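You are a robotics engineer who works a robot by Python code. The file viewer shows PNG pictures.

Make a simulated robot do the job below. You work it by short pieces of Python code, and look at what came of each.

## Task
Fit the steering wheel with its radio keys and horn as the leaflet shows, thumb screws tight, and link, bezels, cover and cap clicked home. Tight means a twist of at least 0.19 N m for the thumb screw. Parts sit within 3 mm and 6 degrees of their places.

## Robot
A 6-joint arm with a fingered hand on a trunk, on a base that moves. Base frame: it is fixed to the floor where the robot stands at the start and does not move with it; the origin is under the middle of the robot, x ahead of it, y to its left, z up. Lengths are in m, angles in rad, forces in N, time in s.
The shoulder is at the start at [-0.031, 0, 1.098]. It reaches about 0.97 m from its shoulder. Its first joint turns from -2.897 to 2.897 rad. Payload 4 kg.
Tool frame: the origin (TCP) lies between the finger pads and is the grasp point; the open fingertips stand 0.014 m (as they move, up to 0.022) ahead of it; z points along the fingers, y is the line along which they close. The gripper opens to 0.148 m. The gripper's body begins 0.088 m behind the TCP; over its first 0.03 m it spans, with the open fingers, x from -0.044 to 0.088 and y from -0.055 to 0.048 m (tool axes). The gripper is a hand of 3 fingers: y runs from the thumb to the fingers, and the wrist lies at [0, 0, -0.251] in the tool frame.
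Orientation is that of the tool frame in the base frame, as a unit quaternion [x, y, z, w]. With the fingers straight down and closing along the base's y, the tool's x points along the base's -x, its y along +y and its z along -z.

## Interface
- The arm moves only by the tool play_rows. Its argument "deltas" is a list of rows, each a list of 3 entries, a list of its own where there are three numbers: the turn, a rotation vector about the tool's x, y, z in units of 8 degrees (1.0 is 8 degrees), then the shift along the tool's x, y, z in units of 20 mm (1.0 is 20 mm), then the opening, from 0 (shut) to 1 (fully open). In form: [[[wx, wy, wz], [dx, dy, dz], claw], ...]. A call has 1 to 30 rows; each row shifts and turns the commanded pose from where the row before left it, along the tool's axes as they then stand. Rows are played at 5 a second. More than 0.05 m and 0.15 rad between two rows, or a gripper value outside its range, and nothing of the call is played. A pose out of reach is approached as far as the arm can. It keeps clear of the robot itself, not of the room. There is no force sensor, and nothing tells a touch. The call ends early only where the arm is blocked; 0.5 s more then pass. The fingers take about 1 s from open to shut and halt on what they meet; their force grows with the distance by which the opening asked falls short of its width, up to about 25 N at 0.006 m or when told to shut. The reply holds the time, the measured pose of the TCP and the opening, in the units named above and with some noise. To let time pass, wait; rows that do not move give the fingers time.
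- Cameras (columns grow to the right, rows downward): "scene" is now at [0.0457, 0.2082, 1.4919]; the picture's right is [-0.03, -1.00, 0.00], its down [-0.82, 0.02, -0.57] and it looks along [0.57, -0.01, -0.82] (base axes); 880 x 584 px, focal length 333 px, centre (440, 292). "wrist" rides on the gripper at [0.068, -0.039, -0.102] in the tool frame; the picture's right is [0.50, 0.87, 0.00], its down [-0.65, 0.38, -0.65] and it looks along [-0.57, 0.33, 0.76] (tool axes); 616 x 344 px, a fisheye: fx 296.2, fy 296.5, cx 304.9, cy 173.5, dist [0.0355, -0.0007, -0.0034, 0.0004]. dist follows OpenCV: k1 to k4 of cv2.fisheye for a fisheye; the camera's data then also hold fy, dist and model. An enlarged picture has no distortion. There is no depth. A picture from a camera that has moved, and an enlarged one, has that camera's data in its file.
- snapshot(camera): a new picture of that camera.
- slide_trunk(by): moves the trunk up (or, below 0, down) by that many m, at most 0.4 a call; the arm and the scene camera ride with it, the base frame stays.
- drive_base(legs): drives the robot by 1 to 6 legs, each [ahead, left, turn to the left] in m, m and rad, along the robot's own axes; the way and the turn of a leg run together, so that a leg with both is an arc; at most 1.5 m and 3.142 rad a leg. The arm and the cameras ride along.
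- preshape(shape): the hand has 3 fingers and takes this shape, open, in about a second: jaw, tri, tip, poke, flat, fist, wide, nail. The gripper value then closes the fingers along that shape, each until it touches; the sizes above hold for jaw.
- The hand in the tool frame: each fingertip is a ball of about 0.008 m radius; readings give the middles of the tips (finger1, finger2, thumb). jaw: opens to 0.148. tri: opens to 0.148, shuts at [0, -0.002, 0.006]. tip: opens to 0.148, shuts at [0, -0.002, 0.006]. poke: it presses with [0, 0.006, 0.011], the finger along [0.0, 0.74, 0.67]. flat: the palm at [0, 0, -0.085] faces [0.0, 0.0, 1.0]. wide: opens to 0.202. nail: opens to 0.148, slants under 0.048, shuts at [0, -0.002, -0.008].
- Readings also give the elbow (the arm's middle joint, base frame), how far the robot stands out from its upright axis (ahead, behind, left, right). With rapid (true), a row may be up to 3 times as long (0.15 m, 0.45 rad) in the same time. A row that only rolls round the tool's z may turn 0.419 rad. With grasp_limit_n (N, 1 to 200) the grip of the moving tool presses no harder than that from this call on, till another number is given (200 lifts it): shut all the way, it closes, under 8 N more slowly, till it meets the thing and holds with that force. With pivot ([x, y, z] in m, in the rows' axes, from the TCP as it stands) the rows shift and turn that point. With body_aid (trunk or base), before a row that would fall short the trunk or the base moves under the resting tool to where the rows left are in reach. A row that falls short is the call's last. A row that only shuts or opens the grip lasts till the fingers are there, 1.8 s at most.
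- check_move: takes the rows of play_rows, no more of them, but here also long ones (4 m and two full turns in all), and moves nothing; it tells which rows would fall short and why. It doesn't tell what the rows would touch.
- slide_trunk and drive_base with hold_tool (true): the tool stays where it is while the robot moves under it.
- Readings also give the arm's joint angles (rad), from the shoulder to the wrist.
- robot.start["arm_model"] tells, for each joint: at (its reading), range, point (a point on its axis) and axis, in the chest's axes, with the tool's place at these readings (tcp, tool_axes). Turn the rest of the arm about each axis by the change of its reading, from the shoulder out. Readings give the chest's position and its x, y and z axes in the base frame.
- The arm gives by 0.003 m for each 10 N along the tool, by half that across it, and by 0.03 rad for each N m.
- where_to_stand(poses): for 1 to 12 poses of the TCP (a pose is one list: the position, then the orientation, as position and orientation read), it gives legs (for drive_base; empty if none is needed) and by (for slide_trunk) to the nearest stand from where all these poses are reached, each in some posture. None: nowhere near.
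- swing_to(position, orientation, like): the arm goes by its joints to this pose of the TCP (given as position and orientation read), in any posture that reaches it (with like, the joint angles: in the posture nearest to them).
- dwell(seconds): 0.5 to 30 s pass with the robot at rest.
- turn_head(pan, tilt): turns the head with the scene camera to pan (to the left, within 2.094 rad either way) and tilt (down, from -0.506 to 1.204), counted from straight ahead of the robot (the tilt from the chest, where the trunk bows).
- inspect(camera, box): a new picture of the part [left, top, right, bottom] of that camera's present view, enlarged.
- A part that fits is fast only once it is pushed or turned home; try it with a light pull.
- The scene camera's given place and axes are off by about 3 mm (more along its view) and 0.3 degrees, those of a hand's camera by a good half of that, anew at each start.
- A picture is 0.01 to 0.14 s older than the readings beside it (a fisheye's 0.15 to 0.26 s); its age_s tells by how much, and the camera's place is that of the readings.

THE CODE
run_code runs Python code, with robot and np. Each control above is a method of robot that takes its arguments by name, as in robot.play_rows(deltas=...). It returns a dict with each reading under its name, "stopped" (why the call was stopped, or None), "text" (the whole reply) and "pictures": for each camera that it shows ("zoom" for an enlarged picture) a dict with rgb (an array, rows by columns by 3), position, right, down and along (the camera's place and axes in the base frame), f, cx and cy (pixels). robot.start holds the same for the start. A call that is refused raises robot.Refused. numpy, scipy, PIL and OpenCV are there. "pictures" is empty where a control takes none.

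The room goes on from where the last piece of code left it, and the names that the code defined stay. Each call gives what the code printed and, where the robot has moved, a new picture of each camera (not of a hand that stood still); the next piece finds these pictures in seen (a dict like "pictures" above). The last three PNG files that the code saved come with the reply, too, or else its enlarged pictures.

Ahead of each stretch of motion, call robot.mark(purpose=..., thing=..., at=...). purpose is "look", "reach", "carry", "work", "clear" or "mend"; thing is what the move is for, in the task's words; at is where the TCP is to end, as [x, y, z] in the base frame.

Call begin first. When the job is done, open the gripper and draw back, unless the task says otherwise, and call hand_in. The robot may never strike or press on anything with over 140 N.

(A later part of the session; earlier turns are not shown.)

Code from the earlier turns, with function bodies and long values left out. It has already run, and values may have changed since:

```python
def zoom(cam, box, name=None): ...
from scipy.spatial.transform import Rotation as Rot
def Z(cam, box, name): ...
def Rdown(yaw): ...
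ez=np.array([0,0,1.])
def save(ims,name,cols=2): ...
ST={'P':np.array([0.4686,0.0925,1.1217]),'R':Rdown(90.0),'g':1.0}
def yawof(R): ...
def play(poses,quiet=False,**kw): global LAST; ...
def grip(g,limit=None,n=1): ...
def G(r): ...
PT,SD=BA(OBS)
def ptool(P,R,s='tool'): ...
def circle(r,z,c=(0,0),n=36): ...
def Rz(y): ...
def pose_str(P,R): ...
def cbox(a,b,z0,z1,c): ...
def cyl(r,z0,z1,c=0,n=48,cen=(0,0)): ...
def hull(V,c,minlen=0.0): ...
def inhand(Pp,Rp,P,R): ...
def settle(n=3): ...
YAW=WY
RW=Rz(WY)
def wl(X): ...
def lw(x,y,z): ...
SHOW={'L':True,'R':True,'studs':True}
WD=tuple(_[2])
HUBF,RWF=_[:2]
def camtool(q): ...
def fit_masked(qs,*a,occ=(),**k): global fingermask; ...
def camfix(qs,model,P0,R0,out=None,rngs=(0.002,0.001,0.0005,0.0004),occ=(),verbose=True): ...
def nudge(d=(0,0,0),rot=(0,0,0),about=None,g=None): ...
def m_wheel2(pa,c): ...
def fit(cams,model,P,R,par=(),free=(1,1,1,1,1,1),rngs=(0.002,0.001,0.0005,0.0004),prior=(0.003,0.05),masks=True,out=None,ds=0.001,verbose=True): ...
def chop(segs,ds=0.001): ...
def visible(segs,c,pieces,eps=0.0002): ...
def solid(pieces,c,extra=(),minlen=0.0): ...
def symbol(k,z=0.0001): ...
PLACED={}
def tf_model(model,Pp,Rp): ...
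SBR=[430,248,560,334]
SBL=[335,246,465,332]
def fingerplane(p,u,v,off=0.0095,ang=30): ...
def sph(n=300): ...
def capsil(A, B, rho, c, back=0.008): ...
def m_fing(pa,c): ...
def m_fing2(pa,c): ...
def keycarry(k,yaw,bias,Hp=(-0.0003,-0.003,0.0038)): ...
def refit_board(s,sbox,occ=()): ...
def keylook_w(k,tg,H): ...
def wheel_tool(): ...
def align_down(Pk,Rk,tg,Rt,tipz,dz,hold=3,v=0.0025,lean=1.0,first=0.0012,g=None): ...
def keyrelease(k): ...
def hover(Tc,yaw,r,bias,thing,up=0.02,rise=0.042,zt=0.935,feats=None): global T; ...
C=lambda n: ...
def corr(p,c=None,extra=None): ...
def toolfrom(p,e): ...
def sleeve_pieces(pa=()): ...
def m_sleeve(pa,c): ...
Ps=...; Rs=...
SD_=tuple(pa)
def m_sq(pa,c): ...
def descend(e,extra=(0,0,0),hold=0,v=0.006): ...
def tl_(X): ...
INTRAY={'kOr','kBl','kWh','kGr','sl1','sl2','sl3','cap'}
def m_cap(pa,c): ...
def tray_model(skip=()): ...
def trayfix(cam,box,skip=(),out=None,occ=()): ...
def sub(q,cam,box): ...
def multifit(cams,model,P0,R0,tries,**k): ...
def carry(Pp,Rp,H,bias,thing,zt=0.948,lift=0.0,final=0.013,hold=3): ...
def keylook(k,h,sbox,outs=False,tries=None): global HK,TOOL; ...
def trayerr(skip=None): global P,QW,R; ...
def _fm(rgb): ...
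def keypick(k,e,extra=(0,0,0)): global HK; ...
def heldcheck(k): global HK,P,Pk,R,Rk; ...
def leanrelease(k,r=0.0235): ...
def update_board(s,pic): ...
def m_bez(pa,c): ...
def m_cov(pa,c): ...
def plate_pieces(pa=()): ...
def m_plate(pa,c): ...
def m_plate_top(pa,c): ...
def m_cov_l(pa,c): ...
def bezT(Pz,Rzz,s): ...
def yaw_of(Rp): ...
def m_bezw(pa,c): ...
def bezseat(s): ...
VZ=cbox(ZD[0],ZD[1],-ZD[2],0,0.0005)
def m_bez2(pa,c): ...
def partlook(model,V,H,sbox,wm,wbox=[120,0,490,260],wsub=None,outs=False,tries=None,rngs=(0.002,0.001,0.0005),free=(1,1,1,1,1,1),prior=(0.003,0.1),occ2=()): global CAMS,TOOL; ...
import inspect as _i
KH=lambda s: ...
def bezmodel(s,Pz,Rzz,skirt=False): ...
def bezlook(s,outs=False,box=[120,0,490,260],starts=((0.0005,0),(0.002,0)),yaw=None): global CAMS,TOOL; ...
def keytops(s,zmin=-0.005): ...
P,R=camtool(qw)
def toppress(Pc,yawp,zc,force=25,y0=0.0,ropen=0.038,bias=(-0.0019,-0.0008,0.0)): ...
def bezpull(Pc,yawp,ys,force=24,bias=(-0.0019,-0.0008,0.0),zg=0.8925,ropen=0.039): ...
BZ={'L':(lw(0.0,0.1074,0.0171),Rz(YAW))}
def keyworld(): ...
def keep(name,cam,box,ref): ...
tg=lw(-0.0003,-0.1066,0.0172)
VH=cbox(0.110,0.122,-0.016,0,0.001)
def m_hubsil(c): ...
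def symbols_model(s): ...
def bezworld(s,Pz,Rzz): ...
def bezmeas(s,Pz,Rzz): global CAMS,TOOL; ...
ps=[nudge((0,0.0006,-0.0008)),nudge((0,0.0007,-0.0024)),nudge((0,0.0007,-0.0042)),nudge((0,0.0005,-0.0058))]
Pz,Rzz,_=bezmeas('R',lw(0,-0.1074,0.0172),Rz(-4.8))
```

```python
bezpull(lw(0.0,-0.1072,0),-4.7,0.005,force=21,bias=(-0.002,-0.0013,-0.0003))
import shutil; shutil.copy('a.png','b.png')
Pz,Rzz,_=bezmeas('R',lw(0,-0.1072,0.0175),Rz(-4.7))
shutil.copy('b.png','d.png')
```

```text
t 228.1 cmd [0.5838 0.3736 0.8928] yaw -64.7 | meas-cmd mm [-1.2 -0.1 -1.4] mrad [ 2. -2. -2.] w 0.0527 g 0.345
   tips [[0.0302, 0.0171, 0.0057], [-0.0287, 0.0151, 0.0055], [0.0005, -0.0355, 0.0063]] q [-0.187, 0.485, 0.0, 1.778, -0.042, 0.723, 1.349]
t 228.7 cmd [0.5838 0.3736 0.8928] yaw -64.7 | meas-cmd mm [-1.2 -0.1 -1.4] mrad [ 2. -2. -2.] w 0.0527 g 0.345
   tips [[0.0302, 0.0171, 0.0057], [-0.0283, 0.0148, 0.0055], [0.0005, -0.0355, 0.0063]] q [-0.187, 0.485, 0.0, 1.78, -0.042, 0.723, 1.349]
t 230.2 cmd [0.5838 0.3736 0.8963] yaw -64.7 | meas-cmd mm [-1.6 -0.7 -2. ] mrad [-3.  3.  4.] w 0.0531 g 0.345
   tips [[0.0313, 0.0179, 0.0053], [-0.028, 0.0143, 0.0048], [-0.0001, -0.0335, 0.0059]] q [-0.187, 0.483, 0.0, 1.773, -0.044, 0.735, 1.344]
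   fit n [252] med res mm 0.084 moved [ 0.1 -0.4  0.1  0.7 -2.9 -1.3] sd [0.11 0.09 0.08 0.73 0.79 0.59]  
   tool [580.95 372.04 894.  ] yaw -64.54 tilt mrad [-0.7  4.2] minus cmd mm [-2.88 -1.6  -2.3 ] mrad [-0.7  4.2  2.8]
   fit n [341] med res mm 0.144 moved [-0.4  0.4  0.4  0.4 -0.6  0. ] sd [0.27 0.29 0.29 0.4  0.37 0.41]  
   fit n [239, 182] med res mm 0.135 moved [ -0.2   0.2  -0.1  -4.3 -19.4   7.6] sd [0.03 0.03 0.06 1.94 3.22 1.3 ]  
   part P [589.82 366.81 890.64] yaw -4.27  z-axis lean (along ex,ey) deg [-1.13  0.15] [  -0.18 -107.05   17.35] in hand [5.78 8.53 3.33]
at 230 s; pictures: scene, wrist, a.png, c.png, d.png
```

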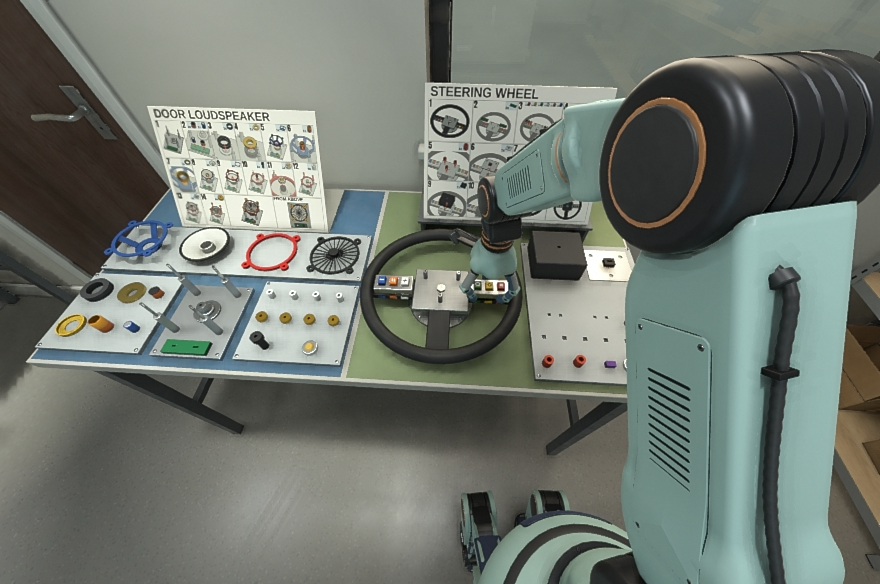

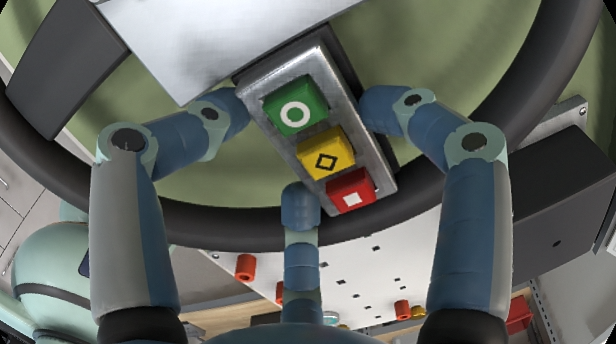

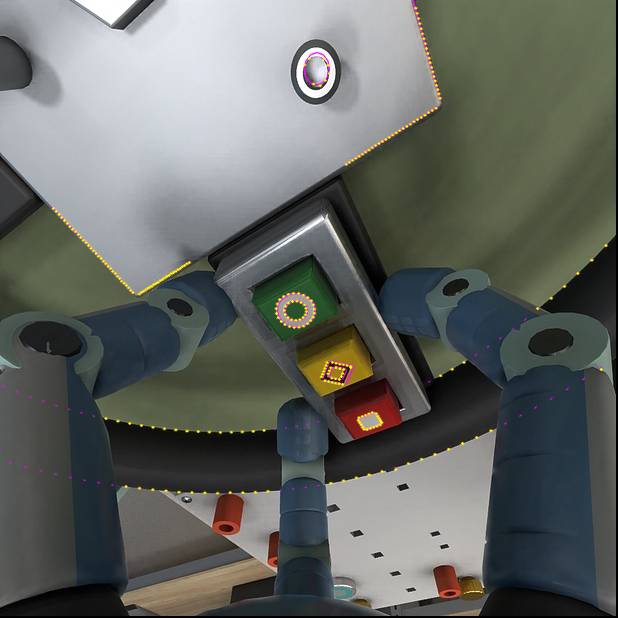

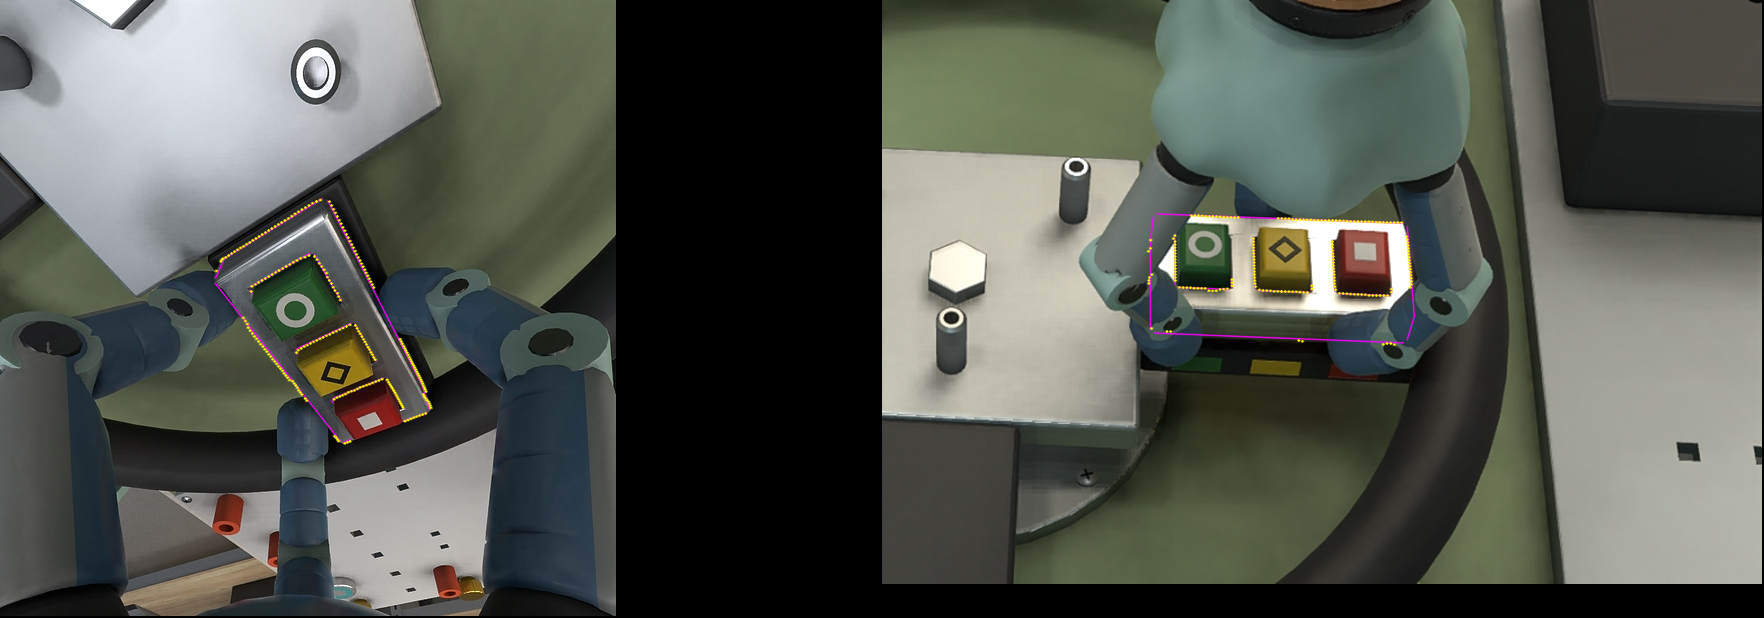

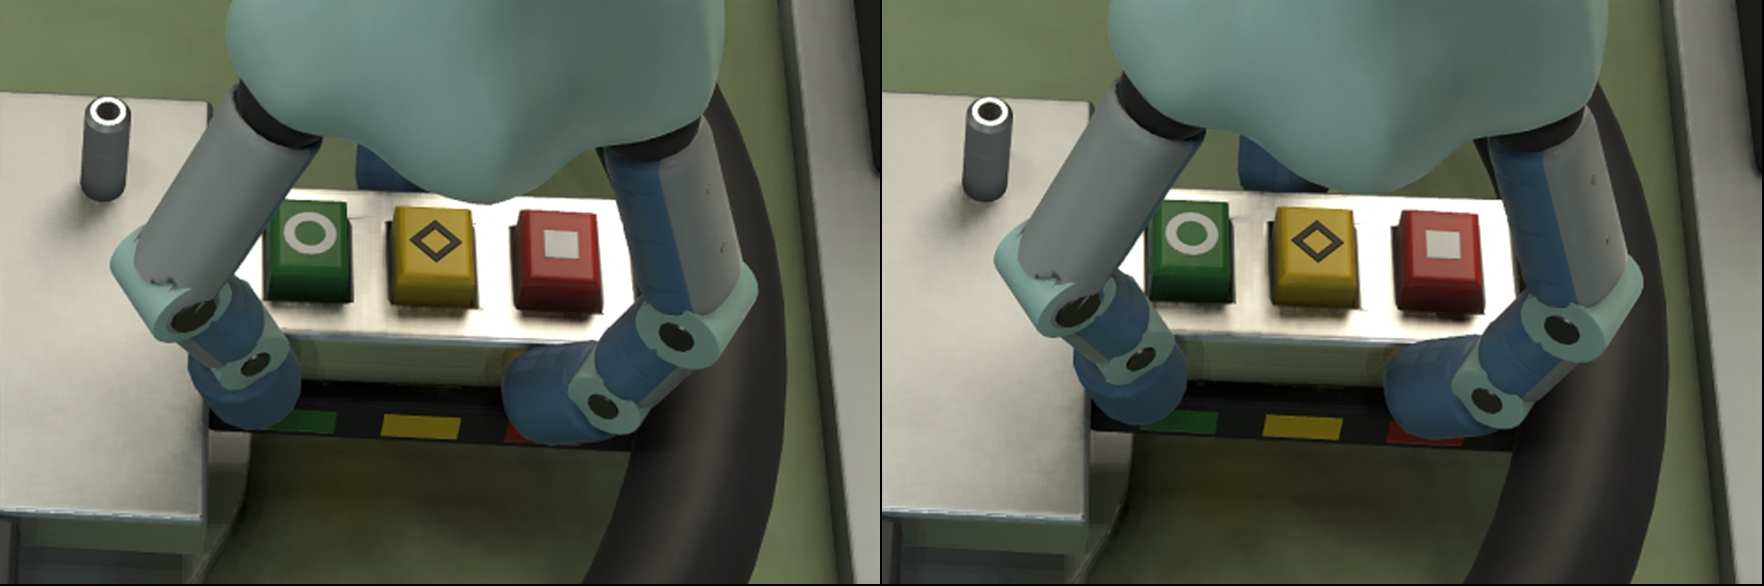

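```python
BZ['R']=(lw(0.0,-0.1073,0.0171),Rz(YAW))
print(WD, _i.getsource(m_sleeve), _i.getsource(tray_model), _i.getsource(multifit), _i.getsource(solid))
qw,qs=CAMS
w1=sub(qw,'wrist',[270,0,350,50]); s1=sub(qs,'scene',[415,262,475,312])
save([w1['rgb'],s1['rgb']],'a.png',2)
print({k:PT[k] for k in ('sL','sR','sN')})
```

```text
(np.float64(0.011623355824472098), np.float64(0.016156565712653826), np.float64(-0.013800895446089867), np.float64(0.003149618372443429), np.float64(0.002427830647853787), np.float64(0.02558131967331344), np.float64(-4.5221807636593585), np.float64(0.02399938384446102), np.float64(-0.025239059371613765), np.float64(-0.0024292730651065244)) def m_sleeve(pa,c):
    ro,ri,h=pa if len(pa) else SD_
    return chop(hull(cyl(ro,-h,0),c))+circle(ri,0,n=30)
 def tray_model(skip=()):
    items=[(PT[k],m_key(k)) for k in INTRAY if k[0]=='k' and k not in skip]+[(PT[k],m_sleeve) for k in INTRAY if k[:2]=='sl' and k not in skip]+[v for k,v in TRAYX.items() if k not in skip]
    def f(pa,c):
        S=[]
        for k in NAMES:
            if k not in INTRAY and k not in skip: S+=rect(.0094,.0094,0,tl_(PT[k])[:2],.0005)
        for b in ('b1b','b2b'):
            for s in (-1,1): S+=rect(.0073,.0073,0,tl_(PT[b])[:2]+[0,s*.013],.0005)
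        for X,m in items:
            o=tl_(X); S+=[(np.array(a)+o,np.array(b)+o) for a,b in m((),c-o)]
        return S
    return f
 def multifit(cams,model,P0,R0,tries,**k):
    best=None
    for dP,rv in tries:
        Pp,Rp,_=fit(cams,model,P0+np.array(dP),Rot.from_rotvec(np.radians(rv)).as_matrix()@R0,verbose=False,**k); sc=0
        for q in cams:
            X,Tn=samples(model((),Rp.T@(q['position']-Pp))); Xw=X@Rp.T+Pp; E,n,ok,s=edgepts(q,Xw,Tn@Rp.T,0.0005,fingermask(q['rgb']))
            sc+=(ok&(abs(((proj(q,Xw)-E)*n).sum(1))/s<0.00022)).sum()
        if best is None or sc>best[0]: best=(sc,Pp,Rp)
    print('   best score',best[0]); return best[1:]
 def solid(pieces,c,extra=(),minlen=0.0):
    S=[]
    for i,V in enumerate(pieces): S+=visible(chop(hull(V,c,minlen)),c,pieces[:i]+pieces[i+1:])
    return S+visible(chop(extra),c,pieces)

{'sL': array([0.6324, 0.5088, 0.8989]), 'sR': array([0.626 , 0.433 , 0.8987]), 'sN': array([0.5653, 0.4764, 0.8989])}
at 230 s; pictures: a.png
```

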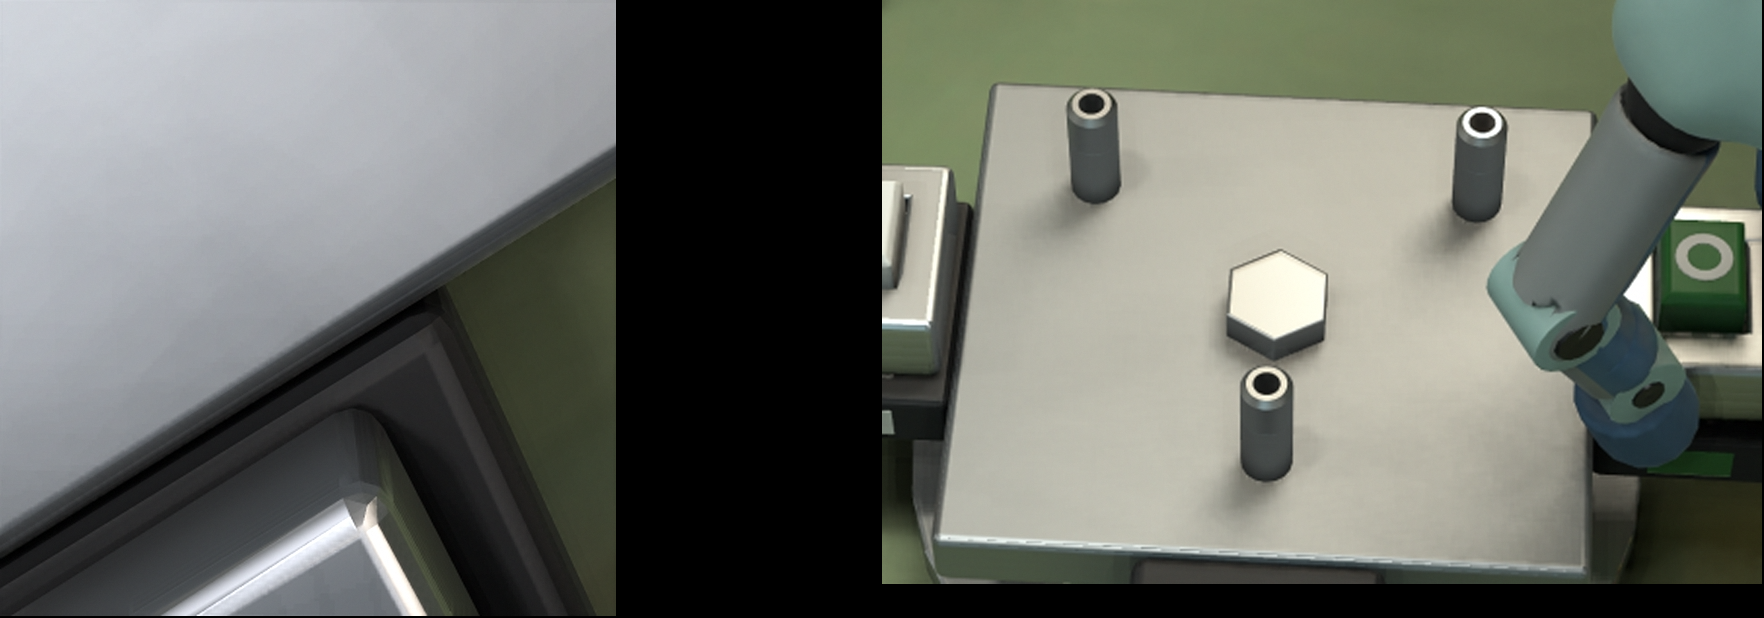

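```python
STUDS={'L':(.0301,.038),'R':(.0301,-.038),'N':(-.0339,0)}
def studV(cen,ro,rt,hc,zt):
    t=np.arange(48)*2*np.pi/48
    return np.vstack([np.stack([cen[0]+rr*np.cos(t),cen[1]+rr*np.sin(t),z+0*t],1) for rr,z in ((ro,0),(ro,zt-hc),(rt,zt))])
def hexV(rb,hb):
    t=np.arange(6)*np.pi/3
    return np.vstack([np.stack([rb*np.cos(t),rb*np.sin(t),z+0*t],1) for z in (0,hb)])
SP=(0.005,0.0039,0.002,0.0256,0.0024,0.011,0.006)
def m_studs(pa,c,which='LRN',bolt=True):
    ro,rt,hc,zt,ri,rb,hb=pa if len(pa) else SP; S=[]
    for k in which: S+=hull(studV(STUDS[k],ro,rt,hc,zt),c)+circle(rt,zt,STUDS[k],24)+circle(ri,zt,STUDS[k],16)
    if bolt: S+=hull(hexV(rb,hb),c)
    return S
P1,R1,pa=fit([s1,qw],m_studs,HUBF,RWF,par=SP,free=(1,1,1,0,0,1),rngs=(0.001,0.0005,0.0003,0.0003),out='a.png',ds=0.0005); print(pose_str(P1,R1),(wl(P1)*1e3).round(2))
```

```text
fit n [835, 170] med res mm 0.053 moved [-0.5 -0.1  0.4  0.   0.  -1.5] sd [0.04 0.01 0.07 0.35 0.01 0.02 0.26 0.07 0.03 0.04 0.13] par [ 4.93  3.84  2.77 25.37  2.47 11.01  6.16]
P [598.62 473.3  873.66] yaw -4.92  z-axis lean (along ex,ey) deg [ 0.2  -0.14] [-0.52 -0.2   0.37]
at 230 s; pictures: a.png
```

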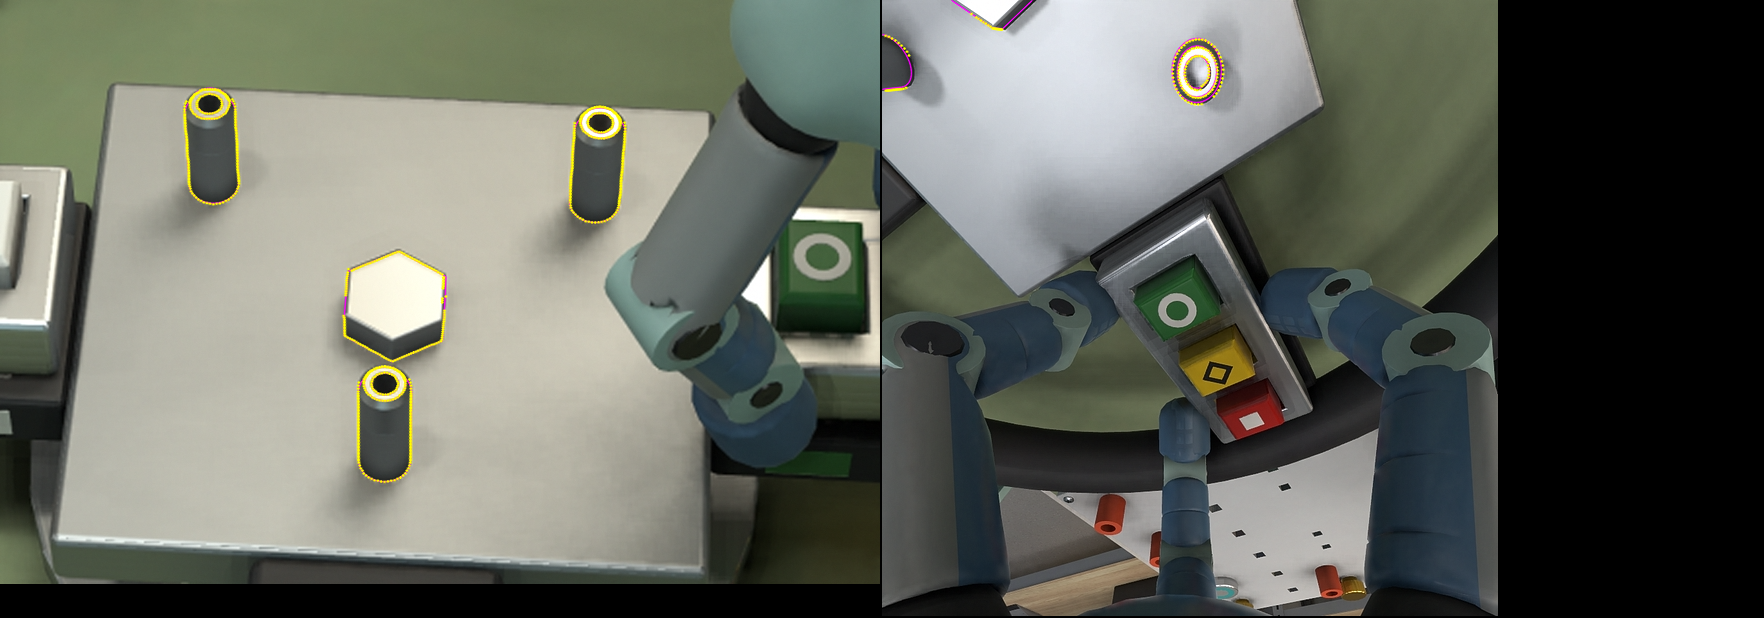

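```python
SP=(0.00495,0.00385,0.0027,0.0255,0.00247,0.011,0.0061)
s1f,=camfix([s1],m_studs,HUBF,RWF,rngs=(0.001,0.0005,0.0003))
qwf,=camfix([qw],lambda pa,c:m_studs((),c)+m_wheel2((),c),HUBF,RWF,rngs=(0.001,0.0005,0.0003))
def hubedges(c,a=0.110,b=0.122,ch=0.001):
    S=[]
    for p,q_ in hull(cbox(a,b,-0.016,0,ch),c,0.02):
        if min(p[2],q_[2])<-0.003: continue
        if abs(p[1]-q_[1])<0.01: S+=[((x0,p[1],p[2]),(x0+0.001,p[1],p[2])) for x0 in np.r_[np.arange(-0.051,-0.03,0.002),np.arange(0.03,0.051,0.002)]]
        else: S+=[((p[0],y0,p[2]),(p[0],y0+0.001,p[2])) for y0 in np.arange(-0.057,0.057,0.002) if p[0]>0 or abs(y0)>0.028]
    return [(np.array(x),np.array(y)) for x,y in S]
P1,R1,pa=fit([s1f,qwf],lambda pa,c:hubedges(c,pa[0],pa[1]),HUBF,RWF,par=(0.110,0.122),free=(0,0,0,0,0,0),rngs=(0.001,0.0005,0.0004),out='a.png')
ONHUB={}   # name: (P,R,V,model)
def hubworld(hide=(),studs='LRN'):
    fs=symbols_model('L')+symbols_model('R'); hs=[(V-HUBF)@RWF for V in hide]+[(V@Rp.T+Pp-HUBF)@RWF for Pp,Rp,V,m in ONHUB.values()]
    ms=[(tf_model(m,Pp,Rp),i) for i,(Pp,Rp,V,m) in enumerate(ONHUB.values()) if m is not None]
    def f(pa,c):
        SHOW['studs']=False; S=m_wheel2((),c); SHOW['studs']=True
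        S=[s for s in S if not (abs(s[0][0]-WD[7])<1e-6)]
        S+=hubedges(c,*HD)+m_studs((),c,studs)+sum((g(c) for g in fs),[])
        S=visible(chop(S,0.0012),c,hs) if hs else S
        for g,i in ms:
            h2=[h for j,h in enumerate(hs) if j!=i+len(hide)]; S+=visible(chop(g(c),0.0012),c,h2) if h2 else g(c)
        return S
    return f
HD=tuple(pa)
robot.mark(purpose='clear',thing='right bezel',at=(ST['P']+[0,0,0.04]).tolist())
play([(ST['P']-[0,0,0.0015],ST['R'],G(0.039))]*2,quiet=True,grasp_limit_n=25)
print(PT['sl1'])
e=hover(np.r_[PT['sl1'][:2],0.8560],-35,0.026,(-0.0015,-0.0015,-0.0006),'first sleeve',up=0.02,rise=0.036,zt=0.925)
qs=trayfix('scene',[525,295,680,385])
P1,R1,_=fit([QW,qs],m_sleeve,PT['sl1'],np.eye(3),free=(1,1,0,0,0,0),rngs=(0.002,0.001,0.0005,0.0004),out='c.png'); print(pose_str(P1,R1))
```

```text
fit n [492] med res mm 0.051 moved [-0.2  0.3 -0.1 -0.3  0.1 -0.5] sd [0.27 0.28 0.29 0.41 0.38 0.35]  
   fit n [208] med res mm 0.099 moved [-0.7 -0.5 -0.4  0.3 -1.5 -0.1] sd [0.08 0.08 0.09 0.67 0.76 0.62]  
   fit n [92, 46] med res mm 0.103 moved [0. 0. 0. 0. 0. 0.] sd [0.1  0.08] par [110.46 121.14]
[0.4301 0.257  0.8543]
t 233.8 cmd [0.4316 0.2585 0.8766] yaw -35.0 | meas-cmd mm [ 0.4 -1.1 -0.2] mrad [4. 2. 0.] w 0.0362 g 0.243
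   tips [[0.0215, 0.0128, 0.0059], [-0.0223, 0.0131, 0.0056], [0.0009, -0.026, 0.0061]] q [0.068, 0.243, 0.0, 2.332, 0.033, 0.415, 0.515]
   fit n [608] med res mm 0.117 moved [ 1.  -1.3 -0.2 -1.2 -1.4  0.6] sd [0.07 0.06 0.11 0.37 0.36 0.25]  
   tool [429.74 256.56 876.92] yaw -35.18 tilt mrad [3.6 2.8] minus cmd mm [-1.85 -1.9   0.32] mrad [ 3.6  2.8 -3.1]
err [-0.32 -0.43 20.92]
   fit n [368] med res mm 0.104 moved [-0.3  0.   0.1 -0.4  0.3  2.5] sd [0.27 0.22 0.3  0.35 0.39 0.25]  
   fit n [122, 41] med res mm 0.047 moved [ 0. -0.  0.  0.  0.  0.] sd [0.03 0.04]  
P [430.11 256.95 854.34] yaw 0.00  z-axis lean (along ex,ey) deg [0. 0.]
at 234 s; pictures: scene, wrist, a.png, c.png
```

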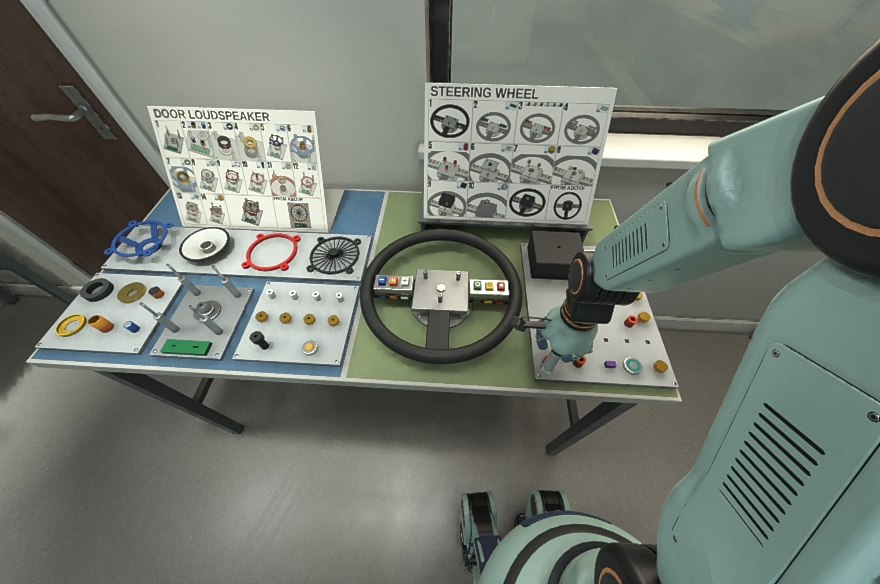

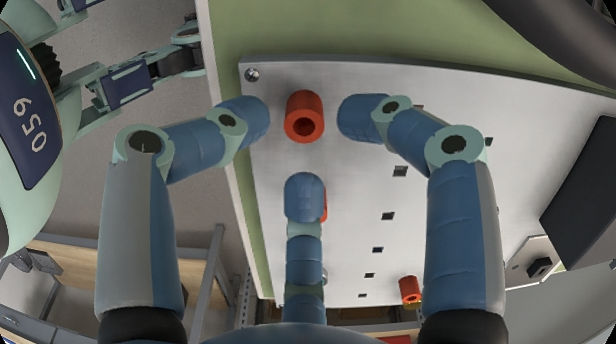

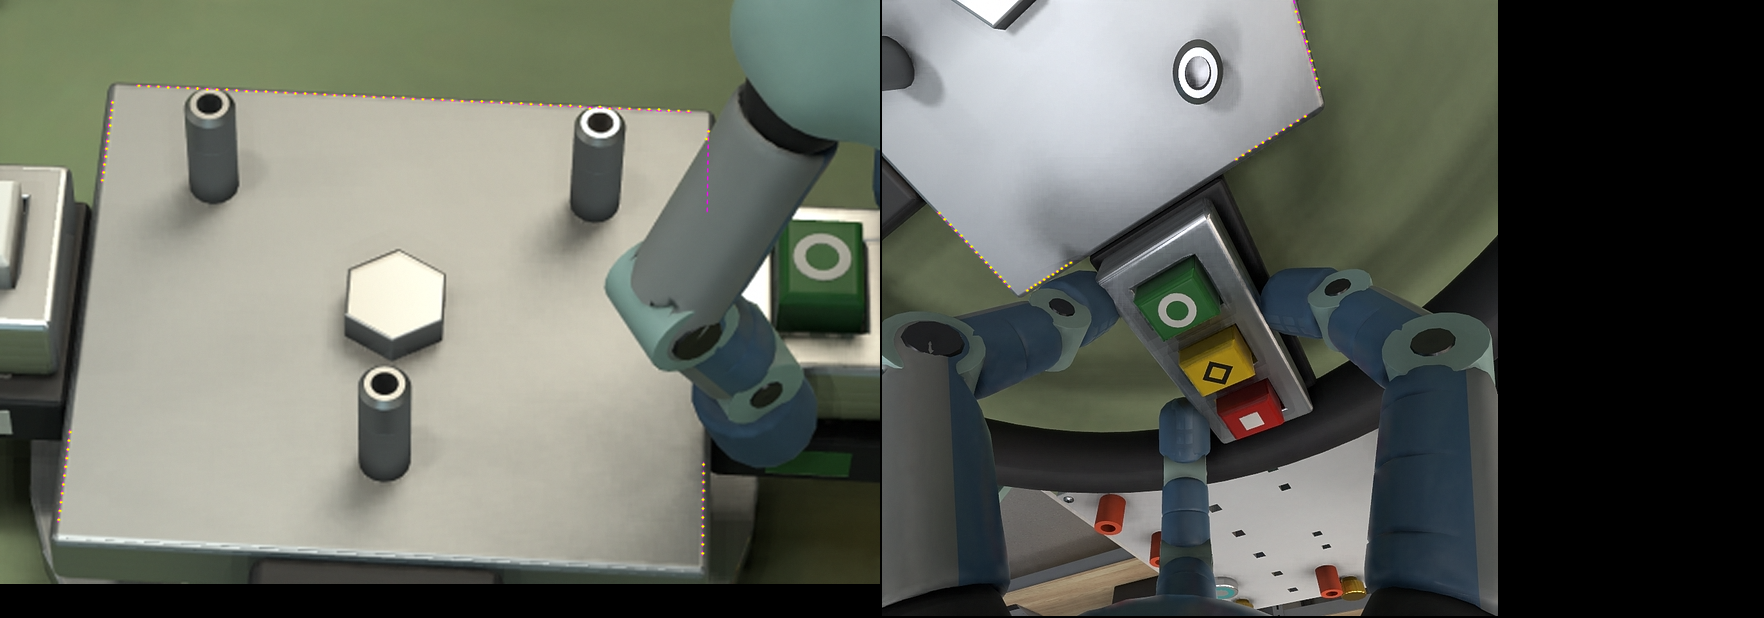

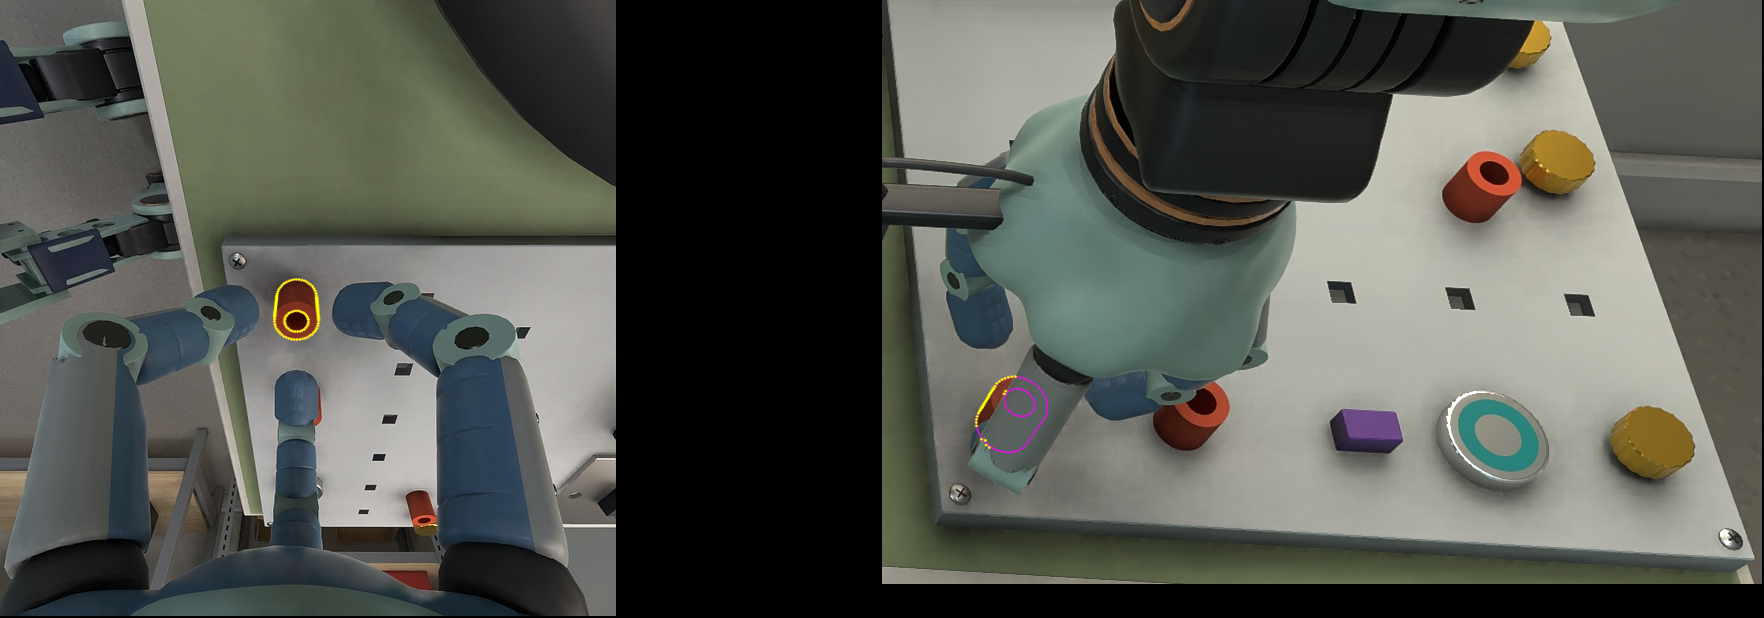

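```python
HD=(0.1105,0.1218); _he=hubedges
def hubedges(c,a,b): return [s for s in _he(c,a,b) if c[2]<0.4 or (abs(s[0][0]-s[1][0])<1e-6 and s[0][0]>0)]
VS=cyl(SD_[0],-SD_[2],0)
def take_sleeve(k,e):
    global HS
    descend(e,hold=1); grip(0,limit=6); play(settle(2))
    trayerr((k,)); q=sub(QW,'wrist',[245,90,365,210])
    P1,R1,_=fit([q],m_sleeve,np.r_[P[:2],PT[k][2]],np.eye(3),free=(1,1,1,1,1,0),rngs=(0.002,0.001,0.0005,0.0003),prior=(0.001,0.03),out='c.png',ds=0.0005); print(pose_str(P1,R1))
    HS=inhand(P1,R1,P,R); print('in hand',(HS[0]*1e3).round(2)); INTRAY.discard(k)
take_sleeve('sl1',e)
```

```text
t 236.9 cmd [0.4319 0.2589 0.8557] yaw -35.0 | meas-cmd mm [0.8 0.3 0.6] mrad [4. 2. 0.] w 0.0167 g 0
   tips [[0.012, 0.0078, 0.0054], [-0.0144, 0.0076, 0.0052], [-0.0002, -0.0155, 0.006]] q [0.065, 0.3, 0.0, 2.335, 0.037, 0.353, 0.513]
t 237.4 cmd [0.4319 0.2589 0.8557] yaw -35.0 | meas-cmd mm [0.8 0.3 0.6] mrad [4. 2. 0.] w 0.0168 g 0
   tips [[0.012, 0.0078, 0.0054], [-0.0144, 0.0076, 0.0052], [0.0, -0.0156, 0.0047]] q [0.065, 0.3, 0.0, 2.335, 0.037, 0.354, 0.513]
   fit n [459] med res mm 0.080 moved [ 0.1 -0.7 -0.4  1.7  1.5  2. ] sd [0.07 0.07 0.09 0.29 0.31 0.3 ]  
   tool [430.04 257.64 855.91] yaw -35.15 tilt mrad [3.4 2.1] minus cmd mm [-1.9  -1.23  0.22] mrad [ 3.4  2.1 -2.7]
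err [-0.1   0.67 -0.09]
   fit n [155] med res mm 0.030 moved [ -1.1   0.2   1.7 -24.6  -1.9   0. ] sd [0.04 0.2  0.26 5.05 6.18]  
P [428.98 257.88 856.  ] yaw 0.00  z-axis lean (along ex,ey) deg [-0.23  1.39]
in hand [-0.41 -1.01 -0.09]
at 237 s; pictures: scene, wrist, c.png
```

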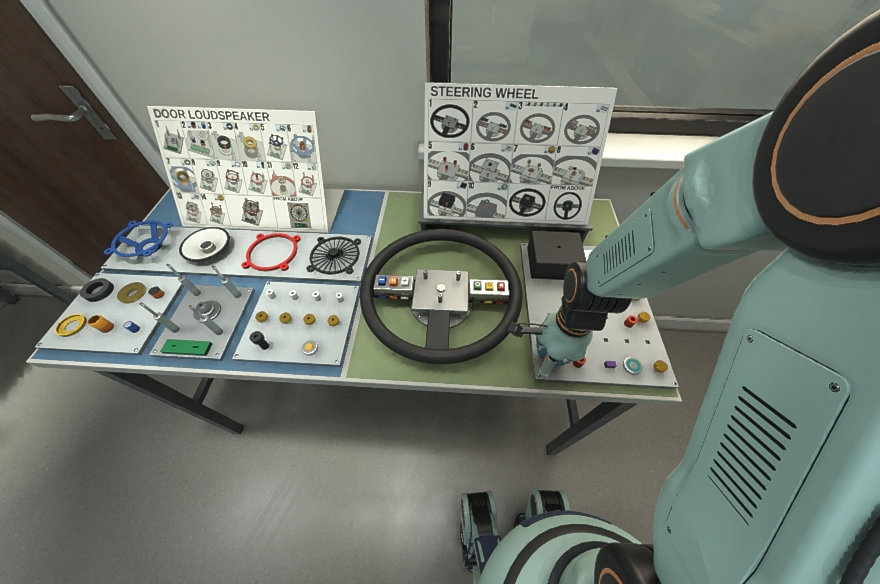

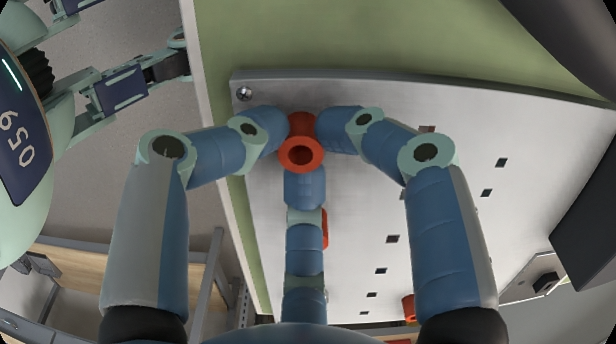

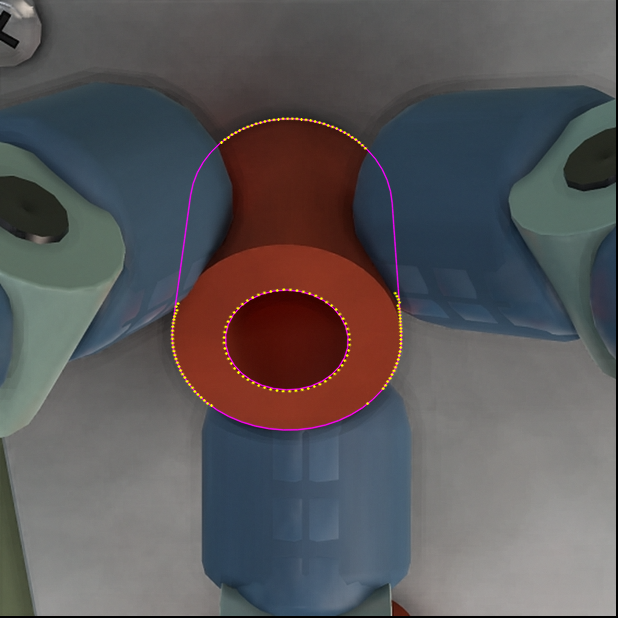

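```python
def m_sl2(pa,c):
    ro,ri,h=pa if len(pa) else SD_
    return chop(hull(cyl(ro,-h,0),c))+circle(ri,0,n=30)+[s for s in circle(ro,0,n=48) if np.dot((s[0]+s[1])[:2]/2,c[:2]-(s[0]+s[1])[:2]/2)>0]
SBH=[395,250,485,320]
def heldlook(model,V,H,wm,sbox=SBH,wbox=[120,0,490,260],wsub=[245,90,365,210],free=(1,1,1,1,1,0),prior=(0.001,0.03),rngs=(0.0015,0.0008,0.0004,0.0003),ssub=None,occ2=(),ds=0.0005):
    global CAMS,TOOL
    qw=corr(zoom('wrist',wbox)); P,R=camtool(qw); occ=[V@(R@H[1]).T+P+R@H[0]]
    qw,=camfix([qw],wm,HUBF,RWF,occ=occ,out='a.png',rngs=(0.003,0.002,0.001,0.0005,0.0004)); P,R=camtool(qw); ptool(P,R)
    Pp,Rp=P+R@H[0],R@H[1]; occ=[V@Rp.T+Pp]
    qs,=camfix([corr(zoom('scene',sbox))],wm,HUBF,RWF,occ=occ,out='b.png',rngs=(0.0015,0.0008,0.0004))
    CAMS=[sub(qw,'wrist',wsub) if wsub else qw,sub(qs,'scene',ssub) if ssub else qs]; TOOL=(P,R)
    Pp,Rp,_=fit_masked(CAMS,model,Pp,Rp,out='c.png',prior=prior,rngs=rngs,free=free,occ=occ2,ds=ds); Hn=inhand(Pp,Rp,P,R)
    print('   part',pose_str(Pp,Rp),'wheel frame',(wl(Pp)*1e3).round(2),'in hand',(Hn[0]*1e3).round(2))
    return Pp,Rp,Hn
def upright(H,yaw):
    """part orientation (upright) for a hand yaw"""
    Rp=Rdown(yaw)@H[1]; z=Rp[:,2]; ax=np.cross(z,ez); return Rot.from_rotvec(ax).as_matrix()@Rp
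def sleeve_to(s,yaw,thing):
    global tg,Ps,Rs,HS
    tg=lw(*STUDS[s],0.0219)
    carry(tg+[0,0,0.0295],upright(HS,yaw),HS,(-0.002,-0.001,-0.0003),thing,zt=0.938,lift=0.03,final=0.029)
    Ps,Rs,HS=heldlook(m_sl2,VS,HS,hubworld())
    print('bottom off',(RW.T@(Ps+Rs@[0,0,-0.0219]-lw(*STUDS[s],0.0255))*1e3).round(2))
sleeve_to('L',-35,'first sleeve')
```

```text
t 241.3 cmd [0.6354 0.5095 0.9249] yaw -35.0 | meas-cmd mm [ 0.2  0.4 -0.7] mrad [ 1.  0. -1.] w 0.0161 g 0.0
   tips [[0.0122, 0.0055, 0.0066], [-0.0128, 0.0082, 0.006], [-0.0007, -0.0173, 0.0059]] q [-0.391, 0.641, 0.0, 1.375, -0.035, 0.974, 1.018]
   fit n [448] med res mm 0.219 moved [ 0.5 -0.8 -0.2 -0.5 -3.1  1.8] sd [0.11 0.07 0.1  0.48 0.47 0.49]  
   tool [634.28 509.6  925.07] yaw -35.13 tilt mrad [30.6  7.5] minus cmd mm [-1.17  0.09  0.18] mrad [ 2.6  3.5 -2.5]
   fit n [659] med res mm 0.066 moved [-0.2  0.6  0.  -0.  -0.5 -0.4] sd [0.23 0.27 0.23 0.34 0.36 0.28]  
   fit n [196, 208] med res mm 0.093 moved [ -0.2  -0.8  -1.6  17.8 -14.1   0. ] sd [0.03 0.03 0.05 2.65 3.66]  
   part P [633.   509.04 923.61] yaw 0.00  z-axis lean (along ex,ey) deg [-0.5  -1.22] wheel frame [30.68 38.34 50.32] in hand [-1.23 -0.69  1.45]
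bottom off [0.78 0.81 2.92]
at 241 s; pictures: scene, wrist, a.png, b.png, c.png
```

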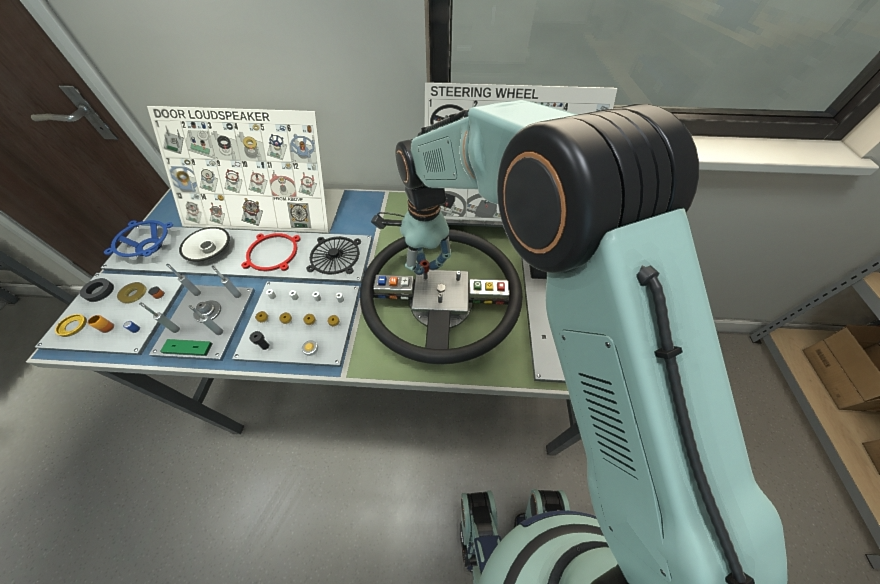

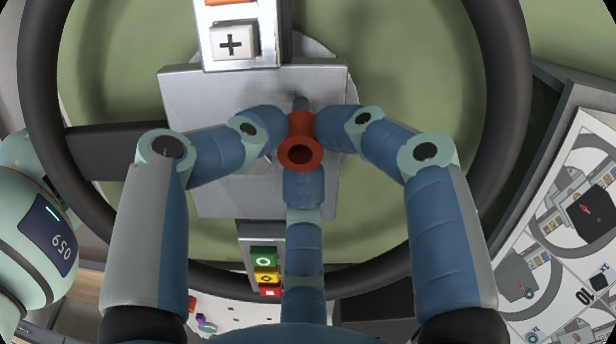

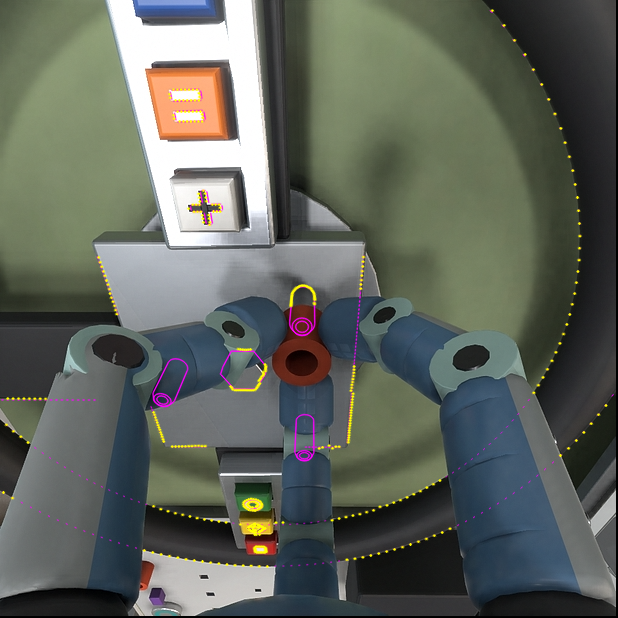

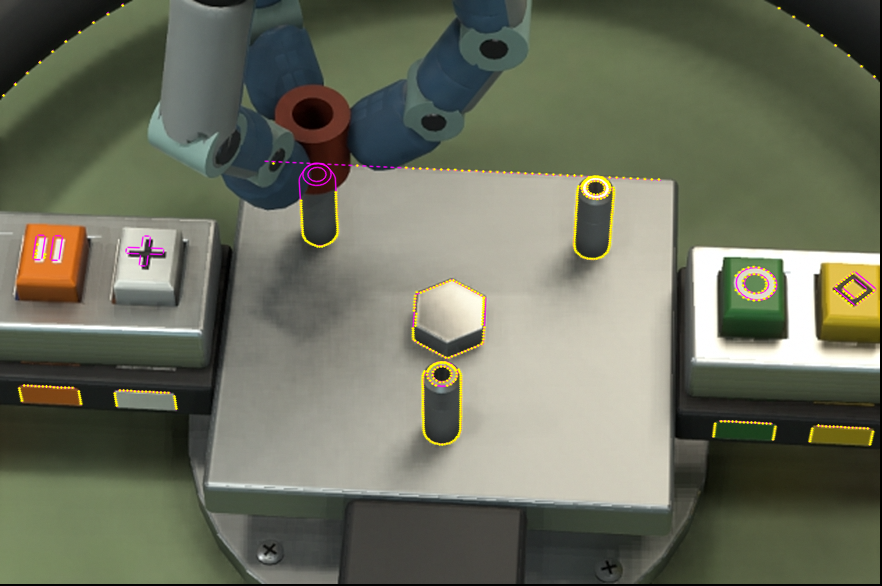

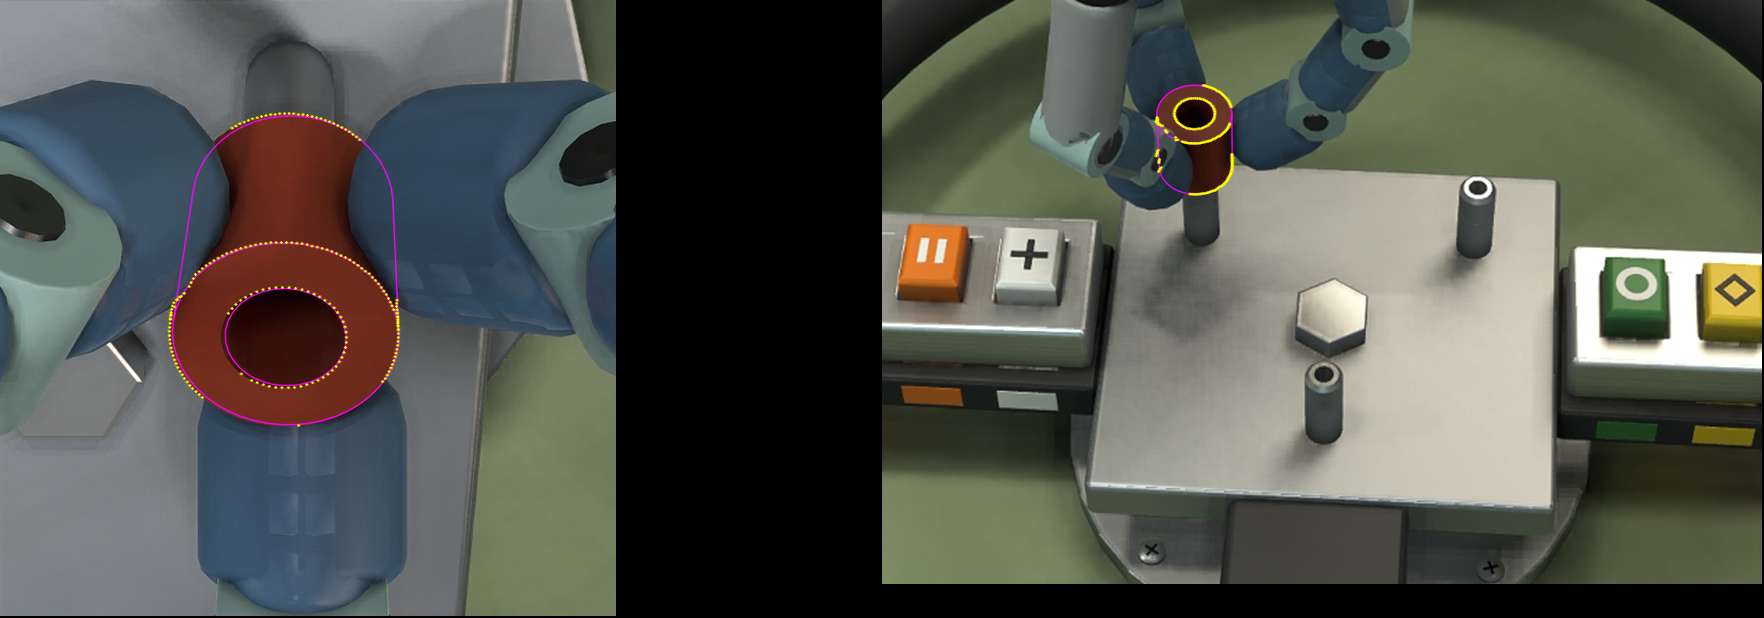

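```python
qs=CAMS[1]
for s,box in (('L',[368,268,422,304]),('R',[464,272,518,308])):
    q=sub(qs,'scene',box)
    for k in {'L':['kBl','kOr','kWh'],'R':['kGr','kYe','kRe']}[s]:
        Pk,Rk,m=PLACED[k]; Pk=lw(*wl(Pk)[:2],0.0261)
        mt=lambda pa,c,m=m:[x for x in chop(m((),c),0.0012) if min(x[0][2],x[1][2])>-0.004]
        P1,R1,_=fit([q],mt,Pk,Rk,free=(1,1,0,0,0,1),rngs=(0.001,0.0005,0.0003),verbose=False,ds=0.0005); print(k,(wl(P1)*1e3).round(2),(RW.T@(P1-PLACED[k][0])*1e3).round(2),'%.1f'%(yawof(R1)-yawof(Rk))); PLACED[k]=(P1,R1,m)
Ps,Rs,HS=heldlook(m_sl2,VS,HS,hubworld())
print('bottom off',(RW.T@(Ps+Rs@[0,0,-0.0219]-lw(*STUDS['L'],0.0255))*1e3).round(2))
```

```text
kBl [ -0.2  132.27  26.1 ] [ 0.34 -1.14 -0.44] -0.9
kOr [ -0.8 106.7  26.1] [-0.8  -0.71 -0.38] -0.9
kWh [-0.39 80.5  26.1 ] [-0.93 -0.91 -0.31] -0.7
kGr [ -0.3  -80.96  26.1 ] [-0.12  0.38  0.09] 2.5
kYe [  -0.82 -107.04   26.1 ] [-0.71  0.3   0.16] 1.6
kRe [  -0.12 -132.89   26.1 ] [0.12 0.39 0.22] 0.8
   fit n [453] med res mm 0.131 moved [ 0.6  0.1 -0.6 -3.4 -2.8  1.1] sd [0.08 0.06 0.08 0.42 0.43 0.36]  
   tool [634.19 508.93 925.35] yaw -35.09 tilt mrad [33.5  7.3] minus cmd mm [-1.26 -0.58  0.46] mrad [ 5.5  3.2 -1.8]
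   fit n [727] med res mm 0.065 moved [-0.2  0.7  0.1  0.  -0.5 -0.4] sd [0.23 0.27 0.21 0.33 0.35 0.27]  
   fit n [197, 212] med res mm 0.078 moved [-0.2  0.4  0.3  7.4  9.   0. ] sd [0.03 0.03 0.04 2.41 3.7 ]  
   part P [632.68 508.76 924.2 ] yaw 0.04  z-axis lean (along ex,ey) deg [ 0.04 -1.76] wheel frame [30.39 38.03 50.91] in hand [-1.04 -1.11  1.15]
bottom off [0.27 0.7  3.52]
at 241 s; pictures: a.png, b.png, c.png
```

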